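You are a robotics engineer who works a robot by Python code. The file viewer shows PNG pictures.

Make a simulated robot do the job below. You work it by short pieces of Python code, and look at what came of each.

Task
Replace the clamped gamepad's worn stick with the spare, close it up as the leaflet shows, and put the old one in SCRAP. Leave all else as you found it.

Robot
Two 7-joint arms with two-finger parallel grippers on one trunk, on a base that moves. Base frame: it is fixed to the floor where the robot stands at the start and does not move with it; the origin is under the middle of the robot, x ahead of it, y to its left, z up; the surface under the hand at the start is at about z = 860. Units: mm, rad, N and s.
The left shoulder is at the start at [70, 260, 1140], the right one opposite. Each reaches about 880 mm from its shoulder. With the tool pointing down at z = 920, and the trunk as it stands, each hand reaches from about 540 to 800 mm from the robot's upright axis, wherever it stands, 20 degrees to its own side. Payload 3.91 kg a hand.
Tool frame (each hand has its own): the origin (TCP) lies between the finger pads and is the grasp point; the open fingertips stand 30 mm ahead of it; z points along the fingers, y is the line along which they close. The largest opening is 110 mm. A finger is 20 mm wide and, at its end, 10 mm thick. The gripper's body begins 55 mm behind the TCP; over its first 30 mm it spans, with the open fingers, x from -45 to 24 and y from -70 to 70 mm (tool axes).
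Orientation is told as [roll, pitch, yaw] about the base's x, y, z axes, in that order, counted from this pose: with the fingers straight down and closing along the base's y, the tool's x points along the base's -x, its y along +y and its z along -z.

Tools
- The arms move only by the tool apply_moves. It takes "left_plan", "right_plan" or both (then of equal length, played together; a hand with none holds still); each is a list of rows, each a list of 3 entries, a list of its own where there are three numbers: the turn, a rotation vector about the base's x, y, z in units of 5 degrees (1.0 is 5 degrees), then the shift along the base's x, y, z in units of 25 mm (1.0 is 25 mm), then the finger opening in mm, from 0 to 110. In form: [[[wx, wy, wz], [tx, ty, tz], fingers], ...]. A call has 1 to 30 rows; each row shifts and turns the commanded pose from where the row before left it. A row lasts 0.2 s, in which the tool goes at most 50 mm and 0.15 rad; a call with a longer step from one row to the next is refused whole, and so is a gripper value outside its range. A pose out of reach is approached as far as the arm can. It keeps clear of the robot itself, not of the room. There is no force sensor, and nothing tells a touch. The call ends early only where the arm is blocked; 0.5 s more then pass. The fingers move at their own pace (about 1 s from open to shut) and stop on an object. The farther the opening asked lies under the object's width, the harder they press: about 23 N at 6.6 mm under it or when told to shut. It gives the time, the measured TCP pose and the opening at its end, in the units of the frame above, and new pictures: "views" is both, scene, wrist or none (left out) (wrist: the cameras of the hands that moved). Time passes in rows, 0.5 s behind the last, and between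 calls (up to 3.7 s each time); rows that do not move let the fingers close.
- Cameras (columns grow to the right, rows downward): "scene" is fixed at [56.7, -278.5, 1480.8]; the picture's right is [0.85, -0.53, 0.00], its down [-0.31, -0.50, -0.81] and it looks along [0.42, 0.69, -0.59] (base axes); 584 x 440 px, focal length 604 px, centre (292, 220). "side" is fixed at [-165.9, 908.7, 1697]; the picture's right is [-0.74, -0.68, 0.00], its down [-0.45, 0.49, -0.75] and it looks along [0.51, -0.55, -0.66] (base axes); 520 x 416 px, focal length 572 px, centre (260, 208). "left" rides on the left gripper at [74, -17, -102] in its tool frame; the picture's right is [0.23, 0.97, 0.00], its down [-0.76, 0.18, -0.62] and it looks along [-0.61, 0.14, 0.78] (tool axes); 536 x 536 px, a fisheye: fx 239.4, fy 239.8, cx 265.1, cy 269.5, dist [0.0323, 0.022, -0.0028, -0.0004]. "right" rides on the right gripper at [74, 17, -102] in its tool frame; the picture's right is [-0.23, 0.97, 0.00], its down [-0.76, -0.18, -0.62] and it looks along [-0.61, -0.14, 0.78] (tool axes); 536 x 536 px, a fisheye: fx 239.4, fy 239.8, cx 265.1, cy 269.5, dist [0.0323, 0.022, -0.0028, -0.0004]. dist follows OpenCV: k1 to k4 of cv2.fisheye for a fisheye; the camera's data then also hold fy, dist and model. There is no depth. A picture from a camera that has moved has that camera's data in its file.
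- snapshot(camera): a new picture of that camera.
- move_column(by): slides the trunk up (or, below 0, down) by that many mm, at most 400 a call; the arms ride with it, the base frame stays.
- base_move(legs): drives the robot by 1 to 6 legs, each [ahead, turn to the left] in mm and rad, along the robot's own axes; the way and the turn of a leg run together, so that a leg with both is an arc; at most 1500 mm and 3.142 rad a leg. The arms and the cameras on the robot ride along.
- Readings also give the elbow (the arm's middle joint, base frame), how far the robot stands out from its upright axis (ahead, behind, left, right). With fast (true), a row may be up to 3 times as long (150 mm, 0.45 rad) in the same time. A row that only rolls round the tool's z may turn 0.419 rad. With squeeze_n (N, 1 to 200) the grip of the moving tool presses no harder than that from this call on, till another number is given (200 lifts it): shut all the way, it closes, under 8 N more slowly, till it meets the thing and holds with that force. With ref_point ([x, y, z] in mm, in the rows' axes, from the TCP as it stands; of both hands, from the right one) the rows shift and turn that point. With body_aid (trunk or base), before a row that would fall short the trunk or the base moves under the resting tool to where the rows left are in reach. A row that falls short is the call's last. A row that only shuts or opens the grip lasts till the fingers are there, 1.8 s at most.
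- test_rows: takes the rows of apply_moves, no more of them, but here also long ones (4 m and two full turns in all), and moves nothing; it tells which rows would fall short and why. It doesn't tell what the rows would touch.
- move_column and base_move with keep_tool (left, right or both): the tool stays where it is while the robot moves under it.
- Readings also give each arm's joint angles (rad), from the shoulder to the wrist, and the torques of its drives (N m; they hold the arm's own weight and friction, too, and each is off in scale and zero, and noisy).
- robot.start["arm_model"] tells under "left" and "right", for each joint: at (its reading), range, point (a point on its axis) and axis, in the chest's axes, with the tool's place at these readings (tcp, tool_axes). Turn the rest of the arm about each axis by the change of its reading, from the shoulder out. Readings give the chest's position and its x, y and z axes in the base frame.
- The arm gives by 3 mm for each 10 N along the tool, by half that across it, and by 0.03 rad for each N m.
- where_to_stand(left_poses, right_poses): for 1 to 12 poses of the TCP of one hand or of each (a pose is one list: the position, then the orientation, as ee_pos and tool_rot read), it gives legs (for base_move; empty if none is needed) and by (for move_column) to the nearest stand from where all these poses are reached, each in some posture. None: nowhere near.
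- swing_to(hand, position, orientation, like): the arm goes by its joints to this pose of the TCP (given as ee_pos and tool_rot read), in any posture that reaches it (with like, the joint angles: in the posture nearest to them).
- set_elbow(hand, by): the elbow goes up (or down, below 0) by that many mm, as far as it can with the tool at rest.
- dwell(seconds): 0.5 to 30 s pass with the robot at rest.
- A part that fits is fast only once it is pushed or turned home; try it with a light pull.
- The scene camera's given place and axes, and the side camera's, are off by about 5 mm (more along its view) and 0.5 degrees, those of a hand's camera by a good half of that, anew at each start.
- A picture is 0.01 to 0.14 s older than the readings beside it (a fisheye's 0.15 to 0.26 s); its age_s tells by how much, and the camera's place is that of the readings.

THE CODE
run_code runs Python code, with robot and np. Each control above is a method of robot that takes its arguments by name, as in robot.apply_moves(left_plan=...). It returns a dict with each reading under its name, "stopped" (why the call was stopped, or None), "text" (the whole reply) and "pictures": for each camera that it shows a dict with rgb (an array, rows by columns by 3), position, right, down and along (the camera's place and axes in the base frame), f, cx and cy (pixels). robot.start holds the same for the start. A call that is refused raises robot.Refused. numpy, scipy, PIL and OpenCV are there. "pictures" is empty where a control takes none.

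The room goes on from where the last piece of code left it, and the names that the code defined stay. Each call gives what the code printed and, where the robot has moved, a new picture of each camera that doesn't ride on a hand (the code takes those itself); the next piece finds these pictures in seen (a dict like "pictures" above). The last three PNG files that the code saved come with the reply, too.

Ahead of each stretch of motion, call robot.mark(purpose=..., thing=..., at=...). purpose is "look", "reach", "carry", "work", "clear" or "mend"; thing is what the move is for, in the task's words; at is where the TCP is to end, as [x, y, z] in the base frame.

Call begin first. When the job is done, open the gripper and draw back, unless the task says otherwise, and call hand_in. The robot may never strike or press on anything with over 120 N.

Request:
begin()

```text
The code runs in /workdir/runs/start0.
time: 0.0
left_ee_pos: [391.0, 428.1, 1124.5]
left_tool_rot: [0.0, 0.0, -0.001]
left_finger_gap: 109.8
left_joint angles: [-0.202, 2.363, 0.422, 2.061, -1.244, 0.724, 2.443]
left_joint torques: [9.1, 10.97, 6.04, -4.95, -0.06, 0.16, -0.03]
left_elbow: [154.5, 517.2, 1404.7]
right_ee_pos: [455.3, 25.9, 1140.2]
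right_tool_rot: [-0.001, 0.001, 0.0]
right_finger_gap: 110.1
right_joint angles: [2.475, -0.096, -1.998, 1.555, -1.038, 0.906, -3.007]
right_joint torques: [18.04, 9.5, 5.23, -6.22, -0.11, -0.02, -0.2]
right_elbow: [310.4, -194.3, 1426.8]
trunk travel left (down, up): [-650.0, 290.0]
robot x, y, heading: [-0.3, 2.2, -0.0]
stands out: [503.0, 284.0, 600.0, 323.0]
chest position: [0.3, -0.6, 1138.3]
chest axes: [[1.0, 0.0, -0.0001], [0.0, 1.0, -0.0002], [0.0001, 0.0002, 1.0]]
at 0 s; pictures: scene, side
```

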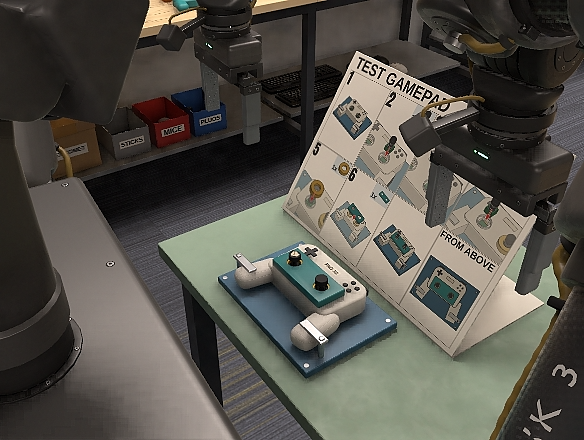

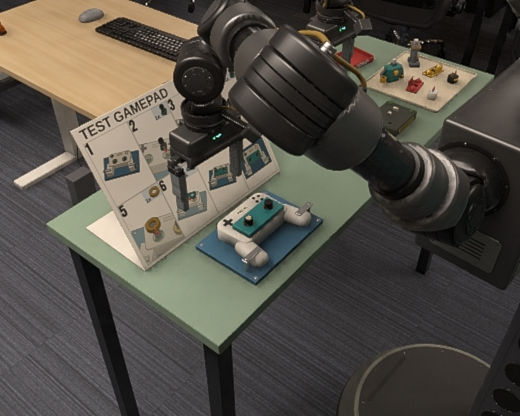

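```python
import os
from PIL import Image
print(os.getcwd())
print(robot.start.keys())
print(robot.start['text'])
def save(p,name,crop=None,scale=2):
    im=Image.fromarray(p['rgb'] if isinstance(p,dict) else p)
    if crop: im=im.crop(crop)
    im=im.resize((int(im.width*scale),int(im.height*scale)),Image.LANCZOS)
    im.save(name)
S={}
for c in ['scene','side','left','right']:
    r=robot.snapshot(camera=c)
    S[c]=r['pictures'][c]
    print(c,{k:v for k,v in S[c].items() if k!='rgb'})
save(S['left'],'l.png');save(S['right'],'r.png');save(S['scene'],'s.png',(200,40,584,400),3)
```

```text
/workdir/runs/start0
dict_keys(['stopped', 'text', 'time', 'left_ee_pos', 'left_tool_rot', 'left_finger_gap', 'left_joint angles', 'left_joint torques', 'left_elbow', 'right_ee_pos', 'right_tool_rot', 'right_finger_gap', 'right_joint angles', 'right_joint torques', 'right_elbow', 'trunk travel left (down, up)', 'robot x, y, heading', 'stands out', 'chest position', 'chest axes', 'pictures', 'arm_model'])
time: 0.0
left_ee_pos: [391.0, 428.1, 1124.5]
left_tool_rot: [0.0, 0.0, -0.001]
left_finger_gap: 109.8
left_joint angles: [-0.202, 2.363, 0.422, 2.061, -1.244, 0.724, 2.443]
left_joint torques: [9.1, 10.97, 6.04, -4.95, -0.06, 0.16, -0.03]
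left_elbow: [154.5, 517.2, 1404.7]
right_ee_pos: [455.3, 25.9, 1140.2]
right_tool_rot: [-0.001, 0.001, 0.0]
right_finger_gap: 110.1
right_joint angles: [2.475, -0.096, -1.998, 1.555, -1.038, 0.906, -3.007]
right_joint torques: [18.04, 9.5, 5.23, -6.22, -0.11, -0.02, -0.2]
right_elbow: [310.4, -194.3, 1426.8]
trunk travel left (down, up): [-650.0, 290.0]
robot x, y, heading: [-0.3, 2.2, -0.0]
stands out: [503.0, 284.0, 600.0, 323.0]
chest position: [0.3, -0.6, 1138.3]
chest axes: [[1.0, 0.0, -0.0001], [0.0, 1.0, -0.0002], [0.0001, 0.0002, 1.0]]
scene {'position': array([  56.7, -278.5, 1480.8]), 'right': array([ 0.8503, -0.5263,  0.    ]), 'down': array([-0.3111, -0.5026, -0.8066]), 'along': array([ 0.4245,  0.6858, -0.5911]), 'f': 604.4, 'cx': 292.0, 'cy': 220.0, 'age_s': 0.055}
side {'position': array([-165.9,  908.7, 1697. ]), 'right': array([-0.7373, -0.6755,  0.    ]), 'down': array([-0.4457,  0.4864, -0.7515]), 'along': array([ 0.5077, -0.5541, -0.6597]), 'f': 571.5, 'cx': 260.0, 'cy': 208.0, 'age_s': 0.046}
left {'position': array([ 315.4,  410.9, 1226. ]), 'right': array([-2.281e-01,  9.736e-01, -3.000e-04]), 'down': array([0.7597, 0.1782, 0.6254]), 'along': array([ 0.609 ,  0.1424, -0.7803]), 'f': 239.4, 'cx': 265.1, 'cy': 269.5, 'fy': 239.8, 'dist': array([ 0.0323,  0.022 , -0.0028, -0.0004]), 'model': 'fisheye', 'age_s': 0.19}
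right {'position': array([ 382.1,   42.6, 1242.9]), 'right': array([ 2.261e-01,  9.741e-01, -2.000e-04]), 'down': array([ 0.7608, -0.1765,  0.6247]), 'along': array([ 0.6085, -0.1414, -0.7809]), 'f': 239.4, 'cx': 265.1, 'cy': 269.5, 'fy': 239.8, 'dist': array([ 0.0323,  0.022 , -0.0028, -0.0004]), 'model': 'fisheye', 'age_s': 0.186}
at 0 s; pictures: l.png, r.png, s.png
```

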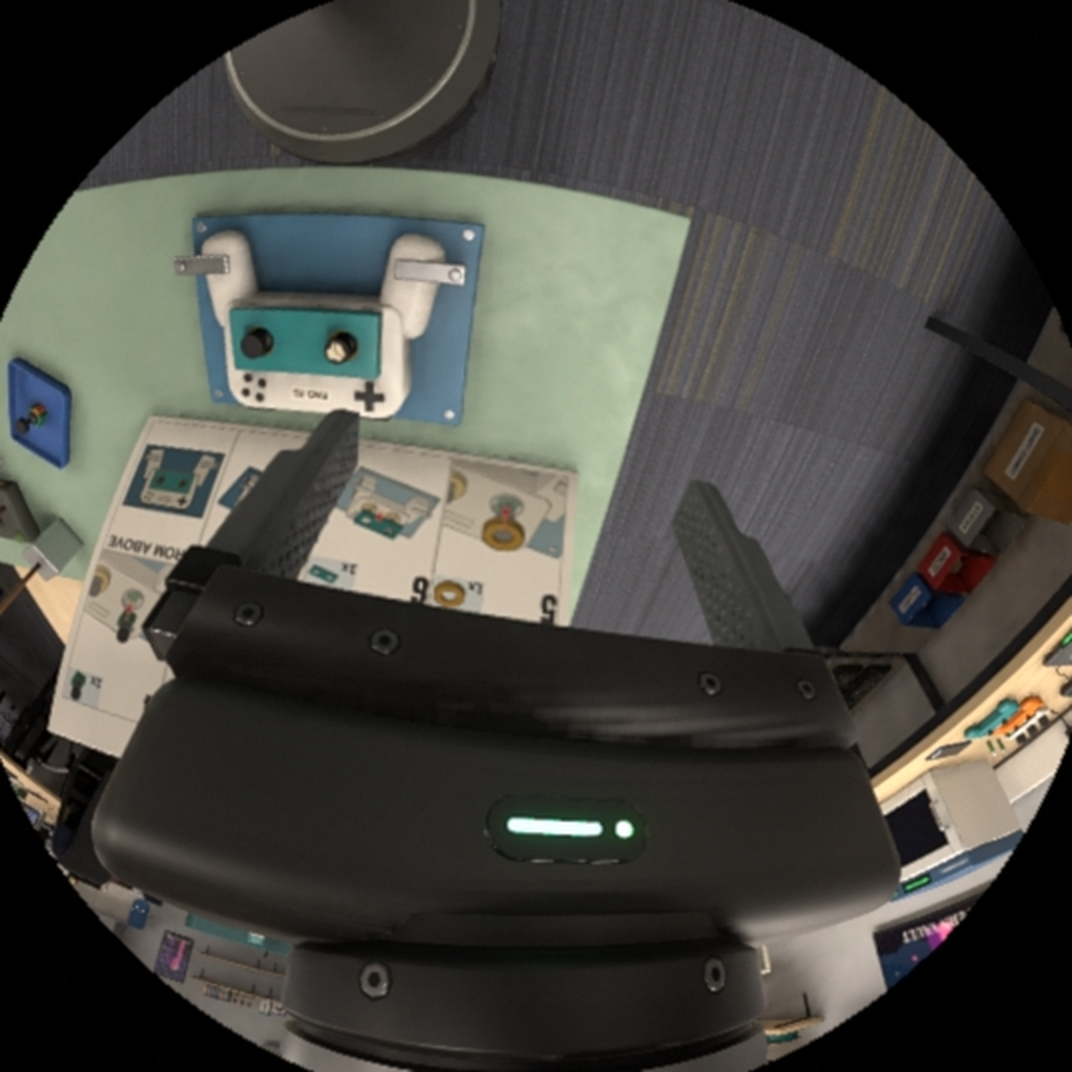

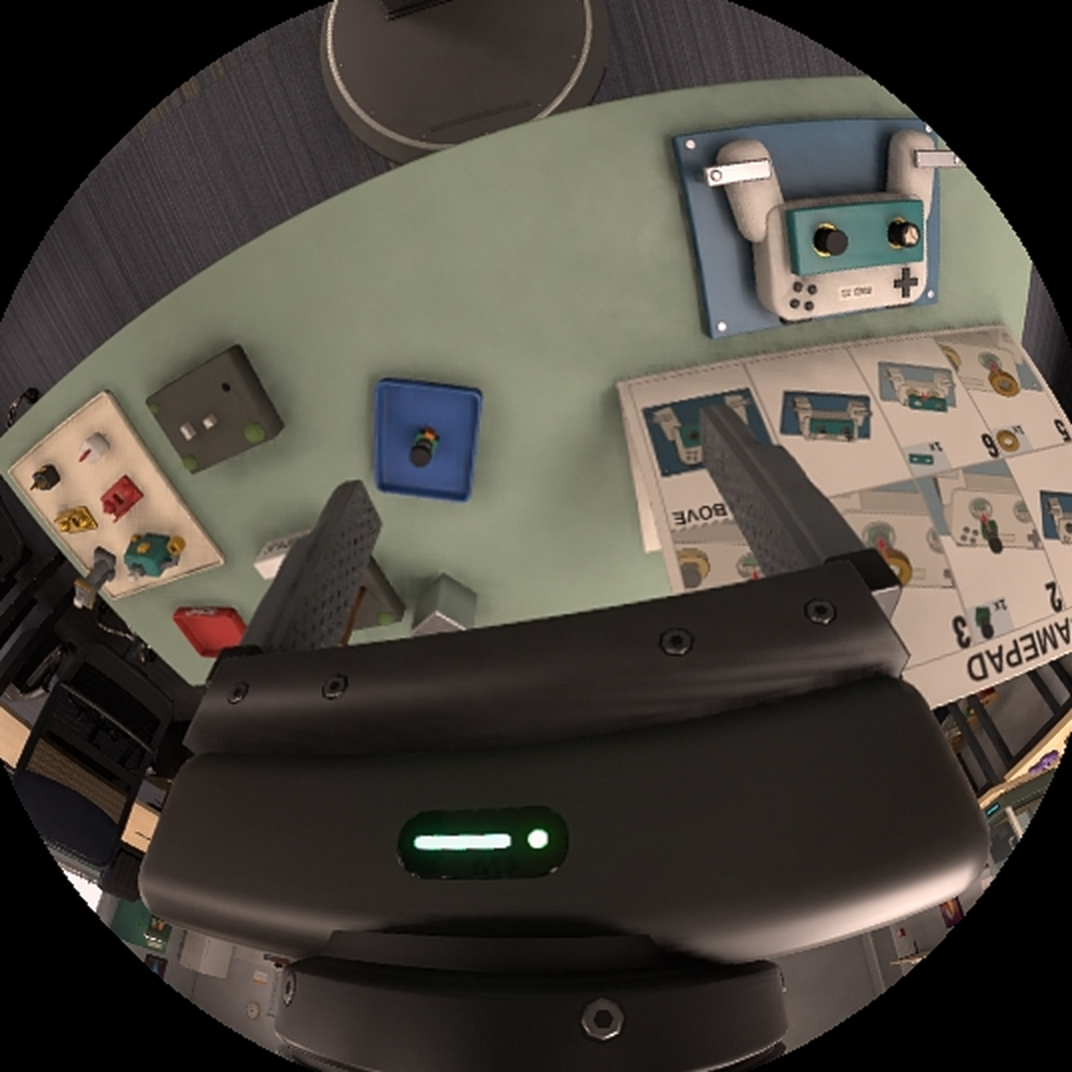

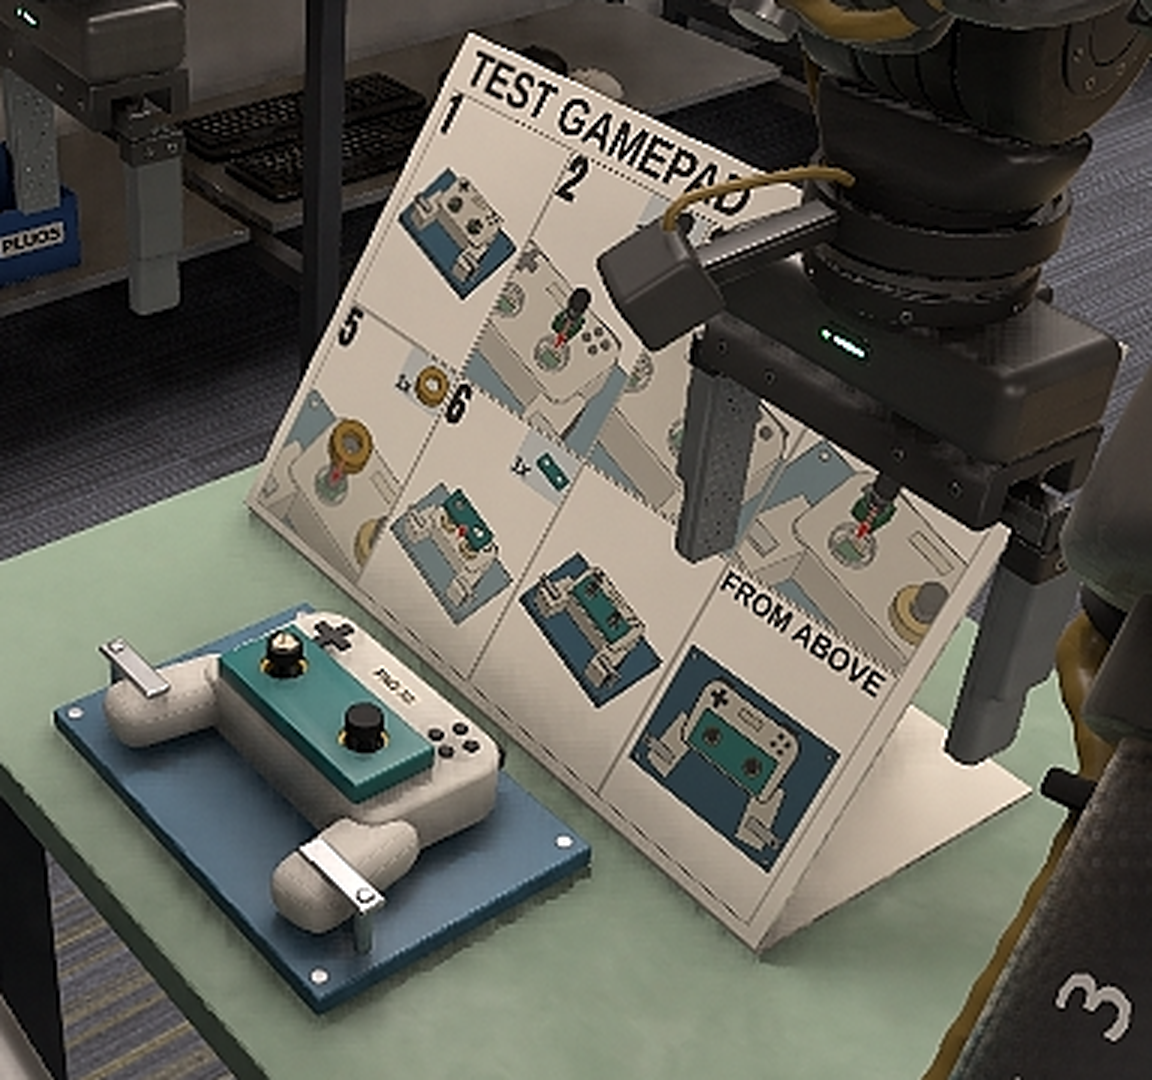

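```python
import cv2
from scipy.spatial.transform import Rotation as Rot
def proj(p,P):
    P=np.asarray(P,float); d=P-p['position']
    x=d@p['right']; y=d@p['down']; z=d@p['along']
    if p.get('model')=='fisheye':
        r=np.hypot(x,y); th=np.arctan2(r,z); k=p['dist']
        td=th*(1+k[0]*th**2+k[1]*th**4+k[2]*th**6+k[3]*th**8)
        s=td/np.maximum(r,1e-9)
        return np.stack([p['cx']+p['f']*x*s,p['cy']+p['fy']*y*s],-1)
    return np.stack([p['cx']+p['f']*x/z,p['cy']+p['f']*y/z],-1)
def ray(p,u,v):
    if p.get('model')=='fisheye':
        a=(u-p['cx'])/p['f']; b=(v-p['cy'])/p['fy']; td=np.hypot(a,b); k=p['dist']; th=td
        for i in range(30):
            f=th*(1+k[0]*th**2+k[1]*th**4+k[2]*th**6+k[3]*th**8)-td
            df=1+3*k[0]*th**2+5*k[1]*th**4+7*k[2]*th**6+9*k[3]*th**8
            th-=f/df
        s=np.sin(th)/max(td,1e-9)
        d=a*s*p['right']+b*s*p['down']+np.cos(th)*p['along']
    else:
        d=(u-p['cx'])/p['f']*p['right']+(v-p['cy'])/p['f']*p['down']+p['along']
    return d/np.linalg.norm(d)
def onz(p,u,v,z):
    d=ray(p,u,v); return p['position']+d*(z-p['position'][2])/d[2]
def tri(obs):
    A=np.zeros((3,3));b=np.zeros(3)
    for p,u,v in obs:
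        d=ray(p,u,v);M=np.eye(3)-np.outer(d,d);A+=M;b+=M@p['position']
    X=np.linalg.solve(A,b)
    return X,[np.round(proj(p,X)-[u,v],1) for p,u,v in obs]
def warp(p,O,ex,ey,w,h,res):
    # O top-left; ex,ey unit; w,h in mm; res px/mm
    uu,vv=np.meshgrid(np.arange(int(w*res))/res,np.arange(int(h*res))/res)
    P=np.asarray(O,float)+uu[...,None]*np.asarray(ex,float)+vv[...,None]*np.asarray(ey,float)
    m=proj(p,P).astype(np.float32)
    return cv2.remap(p['rgb'],m[...,0],m[...,1],cv2.INTER_CUBIC)
def top(p,x0,x1,y0,y1,z,res,grid=0):
    im=warp(p,[x1,y1,z],[0,-1,0],[-1,0,0],y1-y0,x1-x0,res)
    if grid:
        im=im.copy()
        for x in range(int(np.ceil(x0/grid)*grid),int(x1)+1,grid):
            v=int((x1-x)*res); cv2.line(im,(0,v),(12,v),(255,255,0),1); cv2.putText(im,str(x),(14,v+4),0,0.4,(255,255,0),1)
            for y in range(int(np.ceil(y0/grid)*grid),int(y1)+1,grid):
                u=int((y1-y)*res); cv2.circle(im,(u,v),1,(255,0,255),-1)
        for y in range(int(np.ceil(y0/grid)*grid),int(y1)+1,grid):
            u=int((y1-y)*res); cv2.line(im,(u,0),(u,12),(255,255,0),1); cv2.putText(im,str(y),(u-12,24),0,0.4,(255,255,0),1)
    return im
def look(p,target,size,dist_fov=None,n=900,up=[0,0,1]):
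    # virtual pinhole looking at target with a field of size mm at the target
    a=np.asarray(target,float)-p['position'];D=np.linalg.norm(a);a/=D
    r=np.cross(a,up);r/=np.linalg.norm(r);d=np.cross(a,r)
    O=np.asarray(target)-r*size/2-d*size/2
    return warp(p,O,r,d,size,size,n/size)
sc,sd,L0,R0=S['scene'],S['side'],S['left'],S['right']
# plate screws
print(tri([(sc,200+76/3,40+712/3),(L0,469/2,235/2),(R0,928/2,129/2)]))
print(tri([(sc,200+319/3,40+975/3),(L0,201/2,227/2),(R0,690/2,145/2)]))
print(tri([(sc,200+564/3,40+841/3),(L0,219/2,394/2),(R0,722/2,327/2)]))
print('good stick',tri([(sc,200+364/3,40+715/3),(L0,255/2,344/2),(R0,833/2,243/2)]))
print('worn stick',tri([(sc,200+285/3,40+641/3),(L0,339/2,350/2),(R0,910/2,236/2)]))
print('leaflet TL',tri([(sc,200+470/3,40+33/3),(sd,71,130)]))
print('leaflet BL',tri([(sc,200+247/3,40+505/3),(sd,145,271),(L0,578/2,470/2),(R0,1003/2,326/2)]))
print('leaflet BR',tri([(sc,200+759/3,40+950/3),(L0,149/2,417/2),(R0,617/2,382/2)]))
print('leaflet TR',tri([(sc,200+1003/3,40+530/3),(L0,49/2,734/2)]))
Image.fromarray(top(R0,250,750,-550,550,860,1.3,50)).save('t.png')
save(sd,'sd.png',(340,0,520,160),6)
save(sd,'sd2.png',(50,70,340,300),4)
```

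```text
(array([340.49274638, 374.24702191, 861.14331158]), [array([ 0.5, -3.4]), array([ 1.3, -1.3]), array([-3.2, -0.3])])
(array([353.40604022, 161.69200609, 862.06650998]), [array([ 1.4, -3.7]), array([ 1.8, -1.9]), array([-3.1, -0.1])])
(array([497.85148492, 171.32519286, 860.73997349]), [array([ 1. , -4.4]), array([ 1.5, -2. ]), array([-3.1, -0.3])])
good stick (array([427.87161161, 241.44876048, 917.62595973]), [array([ 0.6, -3.1]), array([ 1.1, -1.3]), array([-2.6, -0.5])])
worn stick (array([423.76738393, 306.21360901, 920.03155062]), [array([-0. , -3.6]), array([ 0.9, -1.2]), array([-3.4, -0.4])])
leaflet TL (array([ 668.85771806,  499.17789504, 1116.79314793]), [array([ 2. , -3.4]), array([1.6, 3.2])])
leaflet BL (array([517.88528917, 498.95157831, 855.80296152]), [array([ 0.3, -4.9]), array([-0.1,  1.8]), array([-1.7, -0.2]), array([-2.3, -1.6])])
leaflet BR (array([535.0360074 ,  77.72380272, 853.39644958]), [array([ 1., -5.]), array([ 1.7, -2.5]), array([-3.1,  0.4])])
leaflet TR (array([ 647.87870249,   88.74842591, 1087.58475894]), [array([ 12. , -38.9]), array([  0.6, -30.5])])
at 0 s; pictures: t.png, sd.png, sd2.png
```

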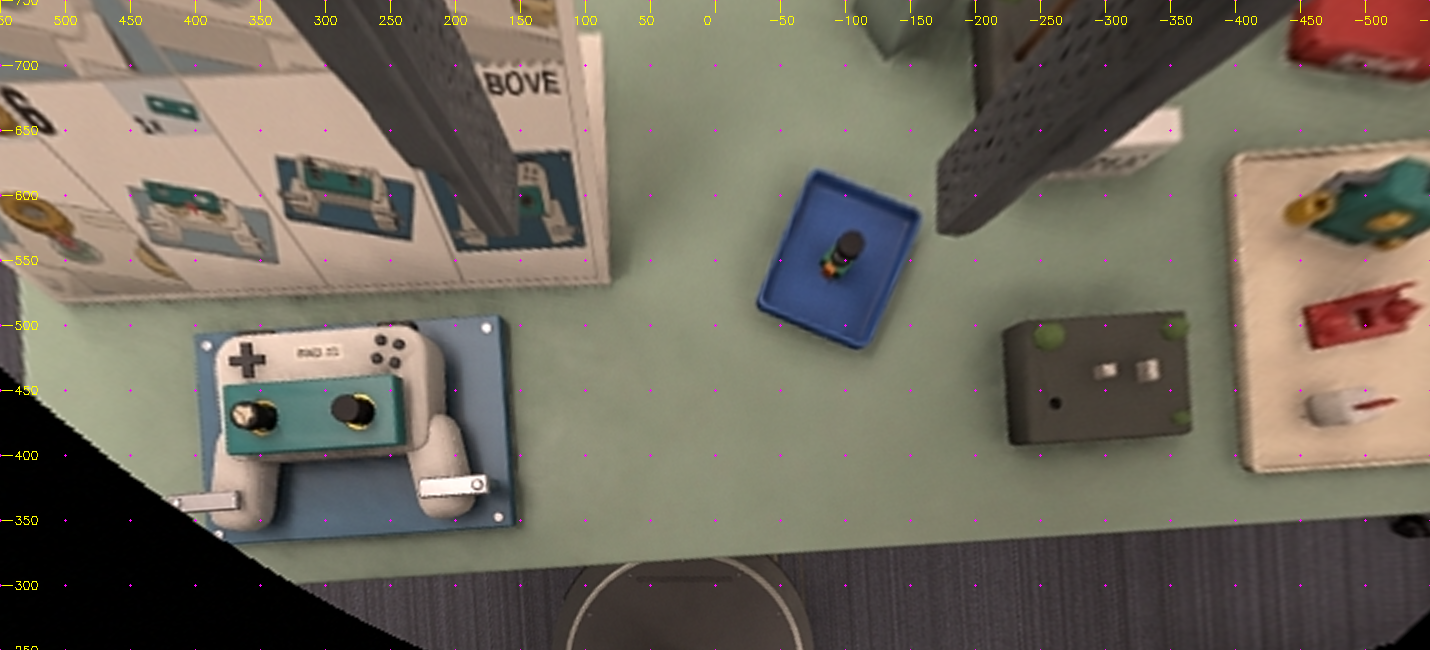

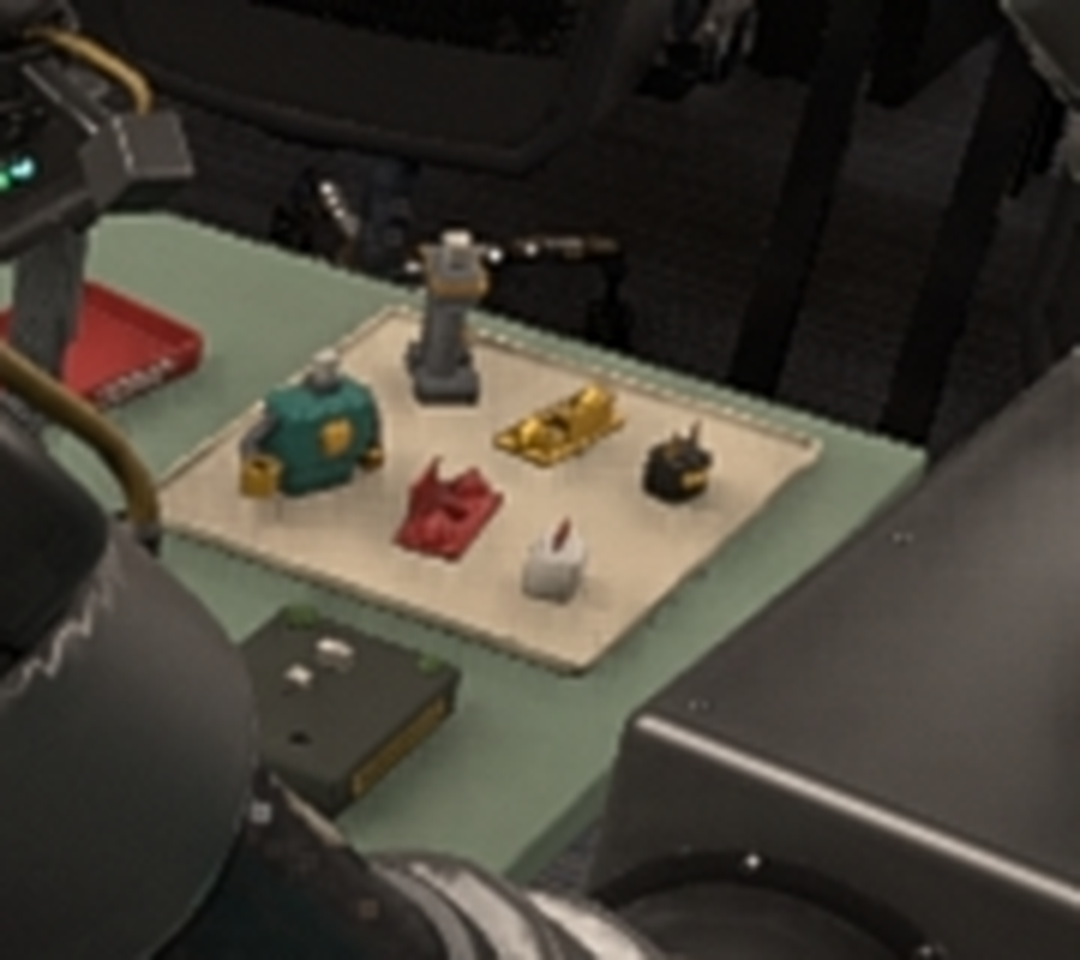

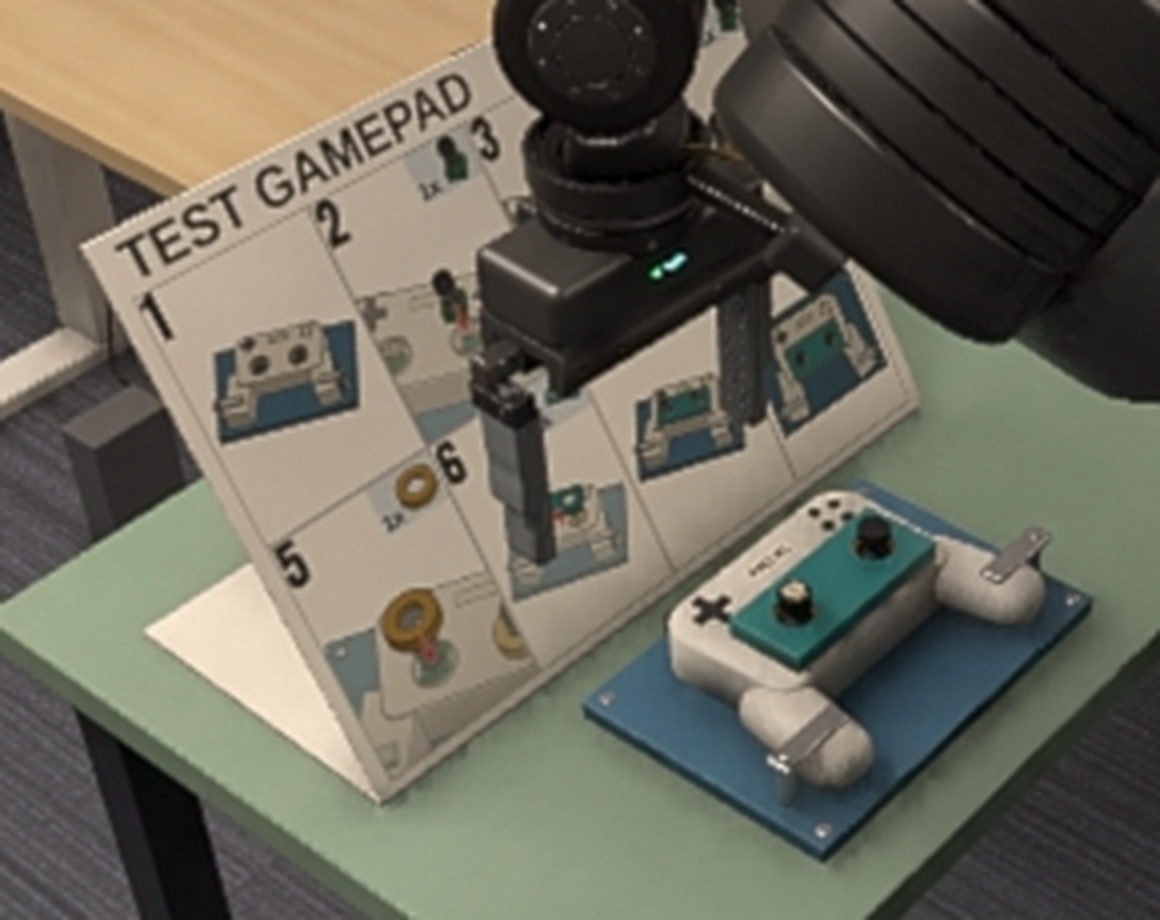

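```python
BL=np.array([518,499,855.]);BR=np.array([535,78,854.]);TL=np.array([669,505,1117.])
ex=(BR-BL);W=np.linalg.norm(ex);ex/=W
ey=BL-TL;ey-=ex*(ey@ex);H=np.linalg.norm(ey);ey/=H
O=BL-ey*H
print(W,H)
for n,p in [('a',sc),('b',L0),('c',R0)]:
    Image.fromarray(warp(p,O-ex*10-ey*10,ex,ey,W+20,H+20,3.2)).save(n+'.png')
```

```text
421.3442772840281 302.457806788789
at 0 s; pictures: a.png, b.png, c.png
```

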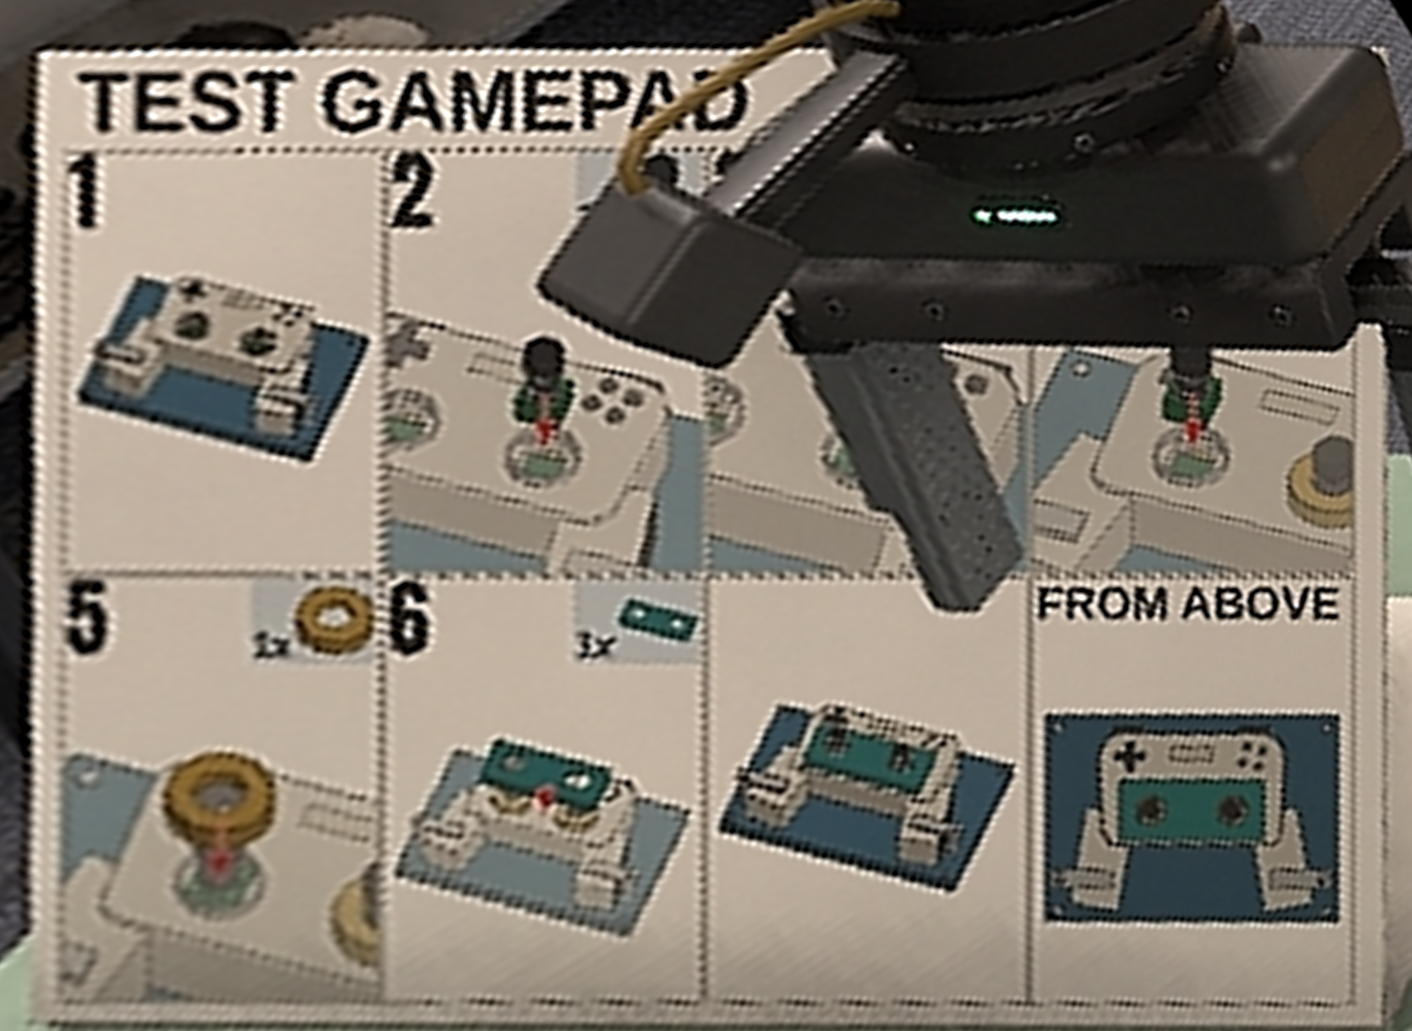

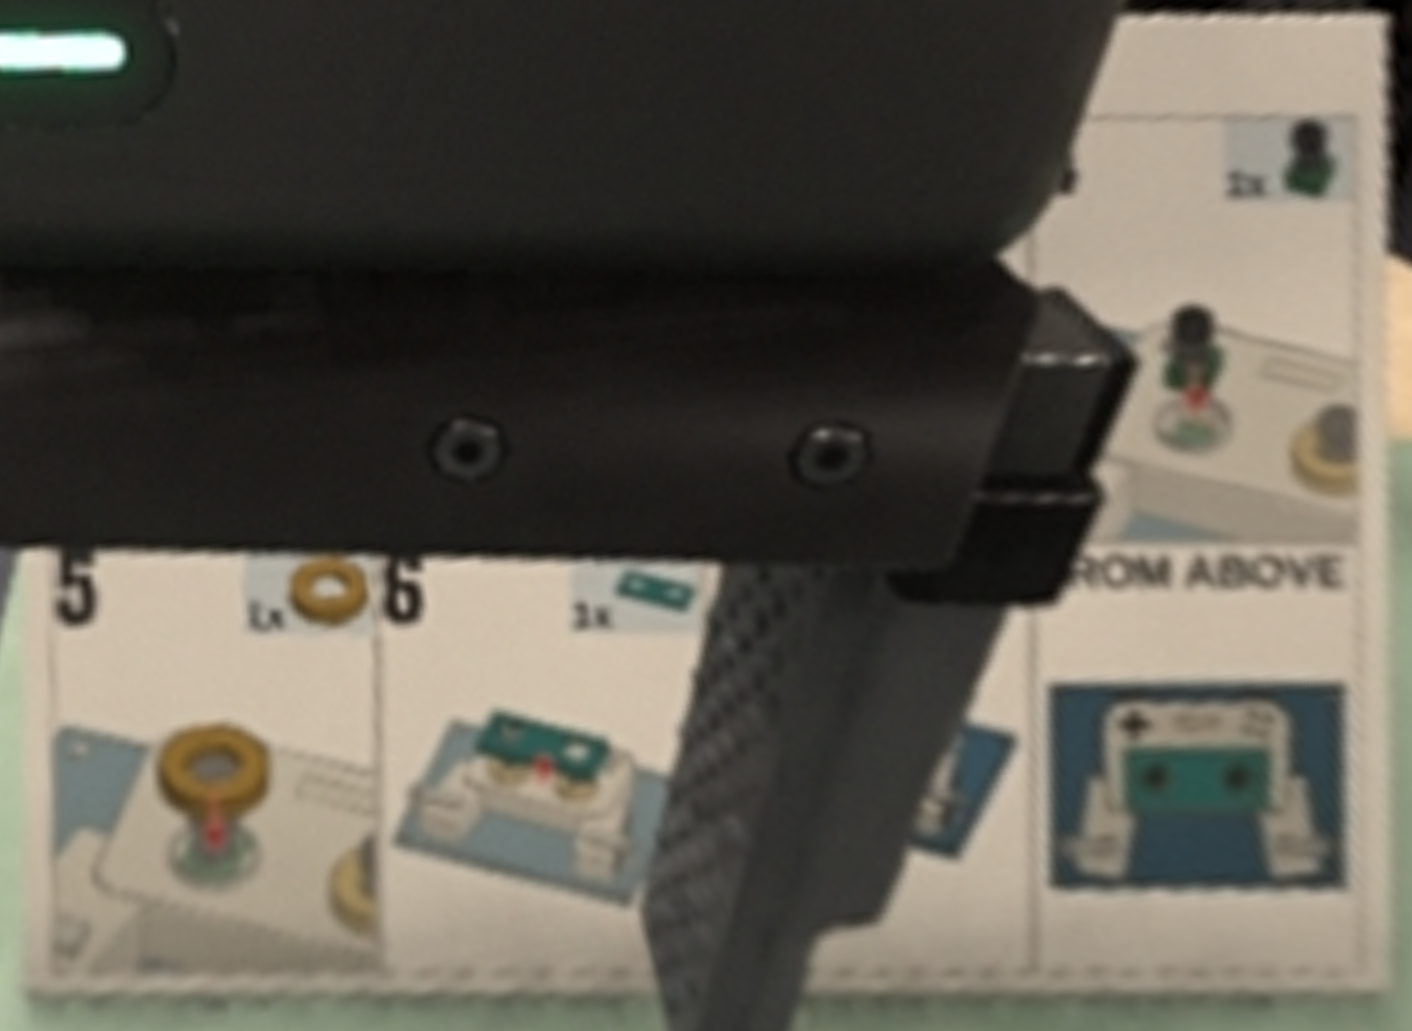

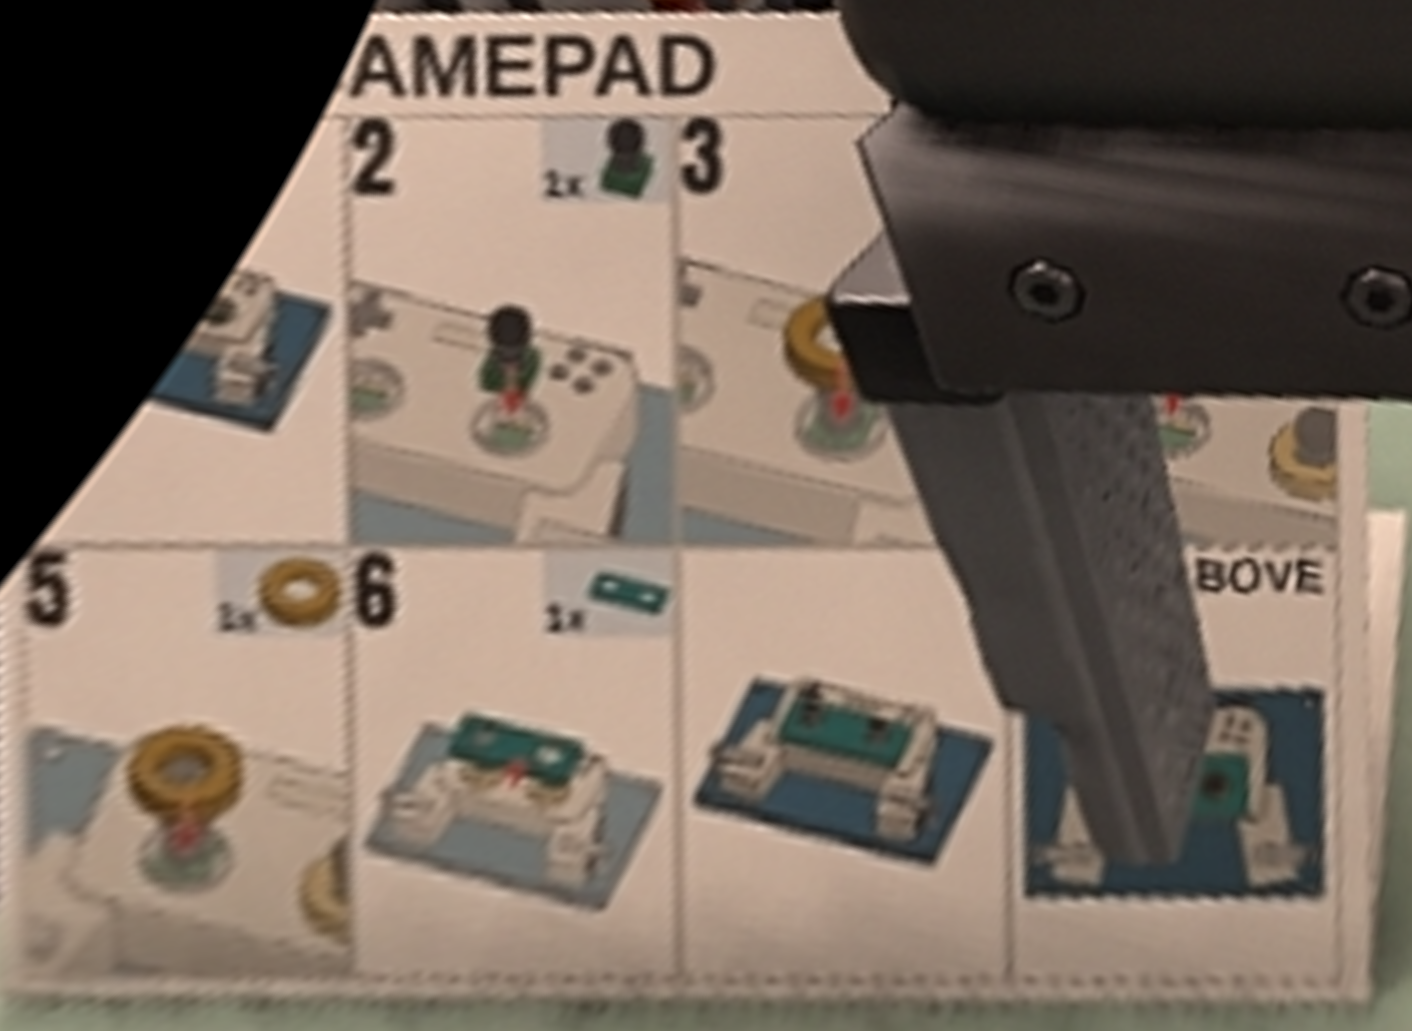

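```python
def mont(ims,name,cols=None):
    cols=cols or len(ims)
    h=max(i.shape[0] for i in ims);w=max(i.shape[1] for i in ims)
    rows=(len(ims)+cols-1)//cols
    M=np.zeros((h*rows,w*cols,3),np.uint8)
    for k,i in enumerate(ims):
        M[(k//cols)*h:(k//cols)*h+i.shape[0],(k%cols)*w:(k%cols)*w+i.shape[1]]=i
    Image.fromarray(M).save(name)
def avg(cam,n=6):
    ps=[robot.snapshot(camera=cam)['pictures'][cam] for i in range(n)]
    p=dict(ps[-1]); p['rgb']=np.mean([q['rgb'].astype(float) for q in ps],0).round().astype(np.uint8)
    return p
a=robot.snapshot(camera='right')['pictures']['right']
print(np.abs(a['rgb'].astype(int)-R0['rgb']).mean())
mont([look(R0,[550,-95,870],160,n=700,up=[1,0,0]),look(L0,[550,-95,870],160,n=700),look(R0,[730,-490,870],200,n=700),look(R0,[650,-250,880],300,n=700)],'a.png',2)
mont([look(R0,[425,275,905],170,n=700),look(L0,[425,275,905],170,n=700,up=[1,0,0]),look(sc,[425,275,905],170,n=700),look(sd,[425,275,905],170,n=700)],'b.png',2)
```

```text
9.671771738323308
at 0 s; pictures: a.png, b.png
```

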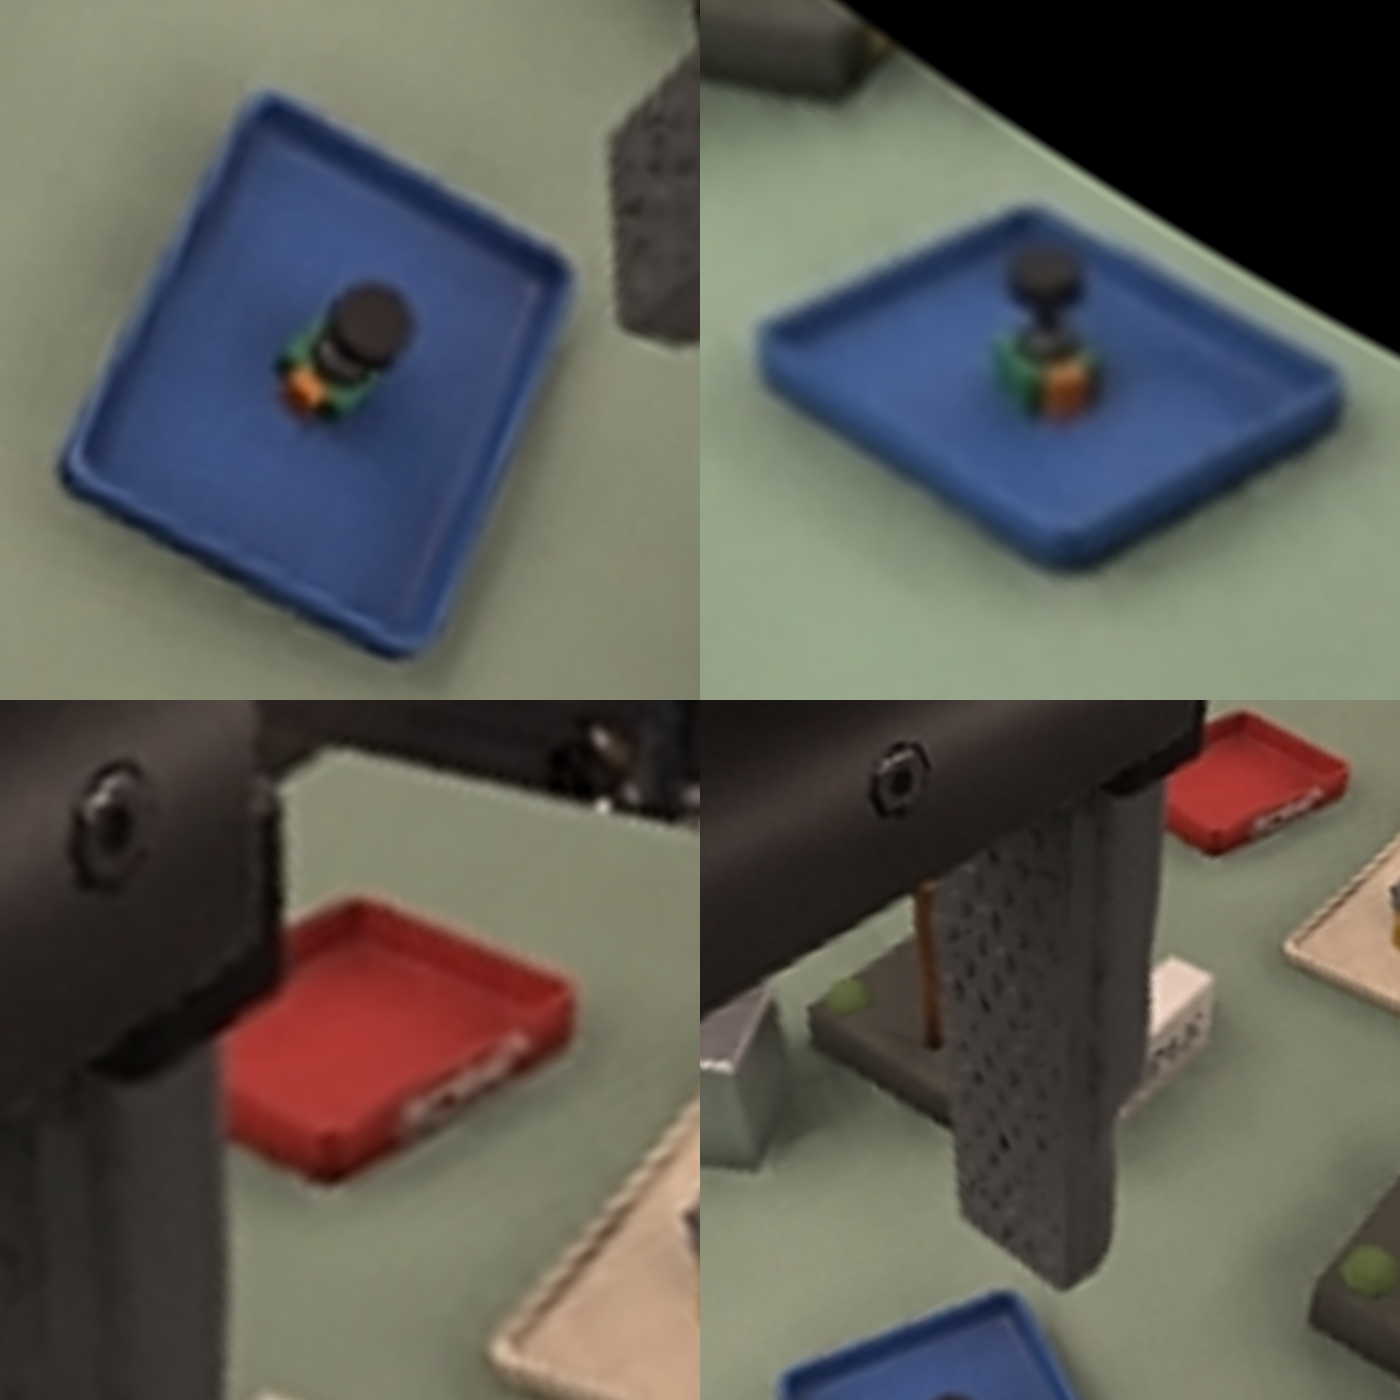

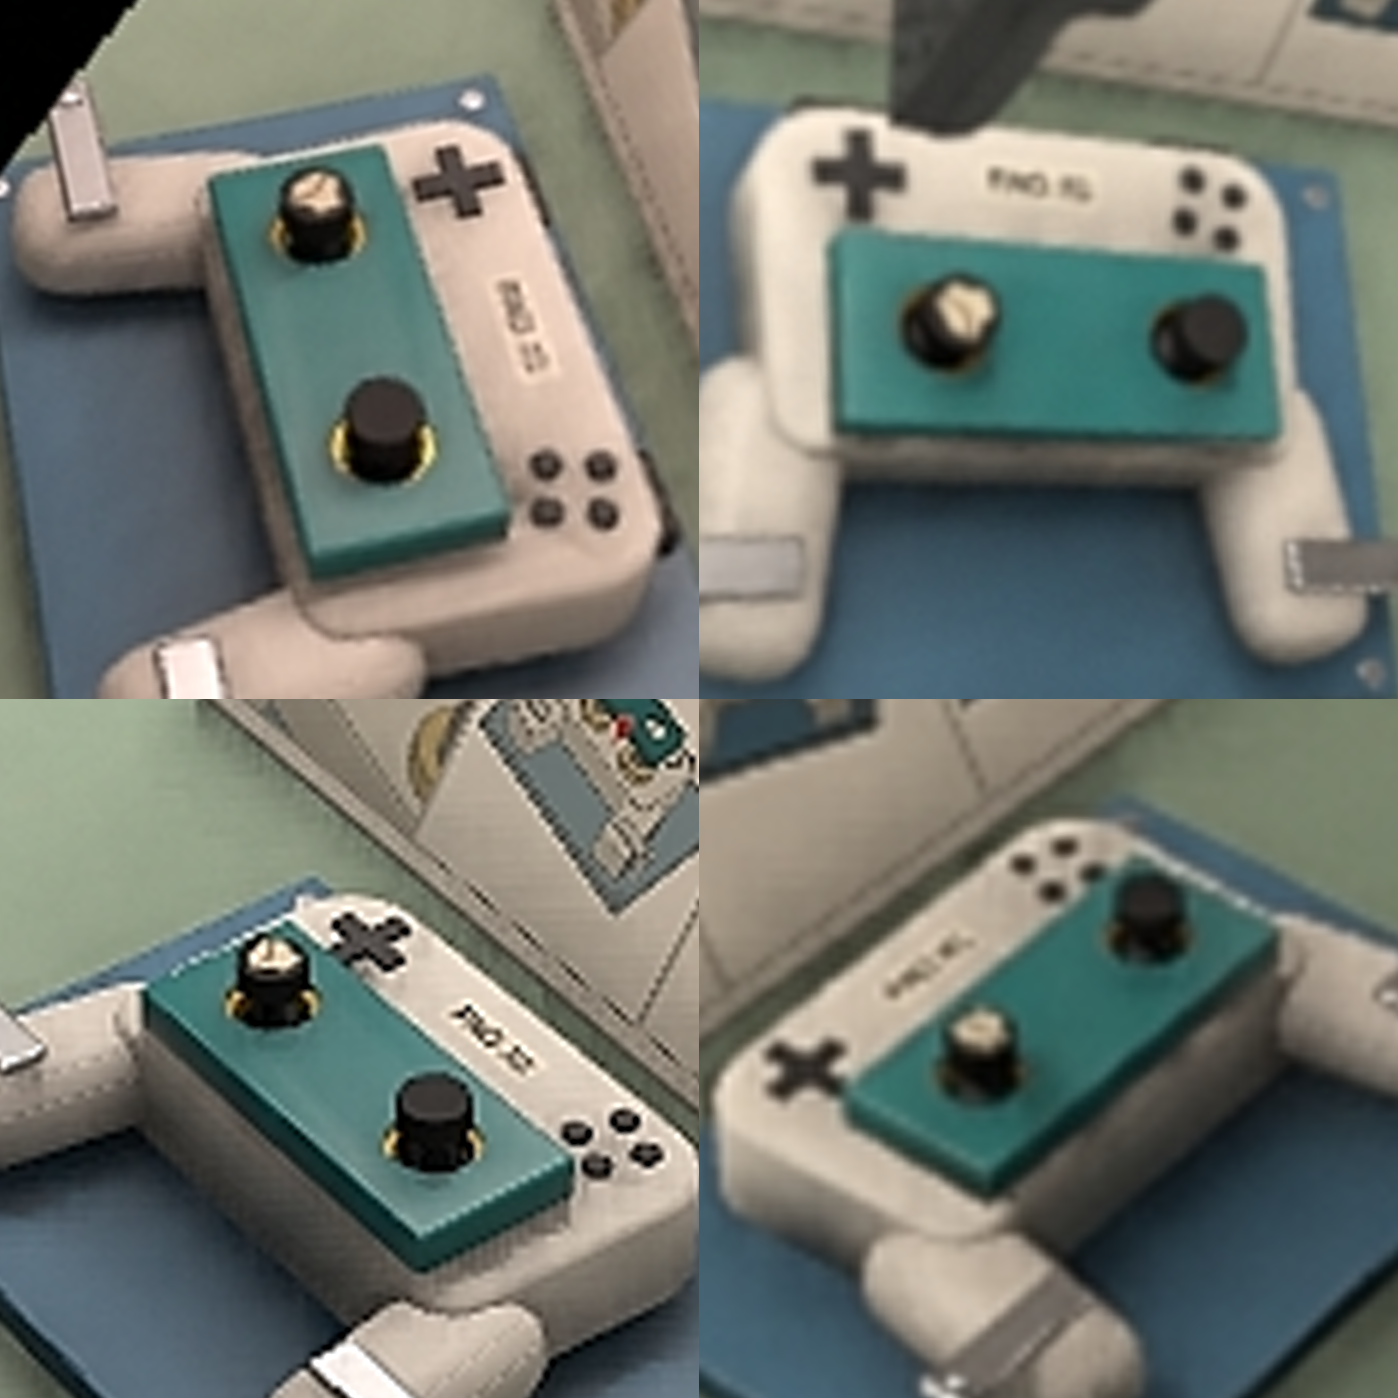

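```python
import json
am=robot.start['arm_model']
for h in ['left','right']:
    print(h); print(am[h])
R_DOWN=np.diag([-1.,1,-1])
def Rtool(rpy): return Rot.from_euler('xyz',rpy).as_matrix()@R_DOWN
st=robot.start
def onerow(h,pos,rpy,g,st):
    p0=np.array(st[h+'_ee_pos']);R0_=Rot.from_euler('xyz',st[h+'_tool_rot'])
    w=(Rot.from_euler('xyz',rpy)*R0_.inv()).as_rotvec()
    return [list(w/np.radians(5)),list((np.array(pos)-p0)/25),g]
for h in ['left','right']:
  for yaw in [0,np.pi/2,-np.pi/2]:
    r=robot.test_rows(**{h+'_plan':[onerow(h,[425,290,925],[0,0,yaw],70,st)]})
    print(h,yaw,r['text'])
```

```text
left
{'at': [-0.20176, 2.36318, 0.42202, 2.06036, -1.24372, 0.72344, 2.44294], 'range': [[-1.15192, 2.96706], [-0.40143, 2.56563], [-2.56563, 2.56563], [0.03491, 2.51327], [-1.46608, 1.46608], [-2.00713, 2.00713], [-3.00197, 3.00197]], 'point': [[69.8, 187.5, 0.1], [69.8, 259.9, 0.1], [86.0, 339.6, 79.4], [153.3, 516.5, 267.2], [350.4, 395.1, 231.9], [389.7, 428.2, 173.8], [389.7, 428.2, 118.8]], 'axis': [[0.0, -1.0, -0.0002], [0.9797, 0.0, -0.2003], [-0.1426, -0.702, -0.6978], [0.2731, 0.6497, -0.7094], [-0.5732, -0.4823, -0.6624], [-0.6438, 0.7652, 0.0], [-0.0004, -0.0003, 1.0]], 'slides': [False, False, False, False, False, False, False], 'tcp': [389.7, 428.2, -16.2], 'tool_axes': [[-1.0, -0.0009, -0.0004], [-0.0009, 1.0, 0.0003], [0.0004, 0.0003, -1.0]]}
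right
{'at': [2.4747, -0.09634, -1.9977, 1.55544, -1.03899, 0.90583, -3.00807], 'range': [[-1.15192, 2.96706], [-0.40143, 2.56563], [-2.56563, 2.56563], [0.03491, 2.51327], [-1.46608, 1.46608], [-2.00713, 2.00713], [-3.00197, 3.00197]], 'point': [[69.8, -188.0, 0.0], [69.8, -260.4, 0.0], [139.7, -249.5, 88.8], [311.2, -196.0, 285.9], [395.3, 17.2, 237.8], [455.8, 25.3, 190.0], [455.8, 25.3, 135.0]], 'axis': [[0.0, -1.0, -0.0002], [0.7858, 0.0001, -0.6184], [0.6156, 0.096, 0.7822], [-0.7399, 0.4121, 0.5317], [0.6113, 0.0821, 0.7871], [-0.1333, 0.9911, 0.0002], [0.0002, 0.0002, -1.0]], 'slides': [False, False, False, False, False, False, False], 'tcp': [455.8, 25.3, 0.0], 'tool_axes': [[-1.0, -0.0001, -0.0002], [-0.0001, 1.0, 0.0002], [0.0002, 0.0002, -1.0]]}
left 0 every row is in reach
left 1.5707963267948966 left hand would fall short: row 1 (row 1: joint 7 at its end (1 is at the shoulder); short by 185.0 mm and 1.169 rad; another posture of the arm reaches the last pose; with body_aid the robot looks for a place from which the rows are in reach)
left -1.5707963267948966 every row is in reach
right 0 right hand would fall short: row 1 (row 1: the arm would meet the robot's body; short by 241.0 mm and 0.0 rad; no clear posture reaches the last pose from here; with body_aid the robot looks for a place from which the rows are in reach)
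right 1.5707963267948966 right hand would fall short: row 1 (row 1: the arm would meet the robot's body; short by 276.0 mm and 1.257 rad; no clear posture reaches the last pose from here; with body_aid the robot looks for a place from which the rows are in reach)
right -1.5707963267948966 right hand would fall short: row 1 (row 1: the arm would meet the robot's body; short by 223.0 mm and 1.012 rad; no clear posture reaches the last pose from here; with body_aid the robot looks for a place from which the rows are in reach)
at 0 s; pictures: scene, side
```

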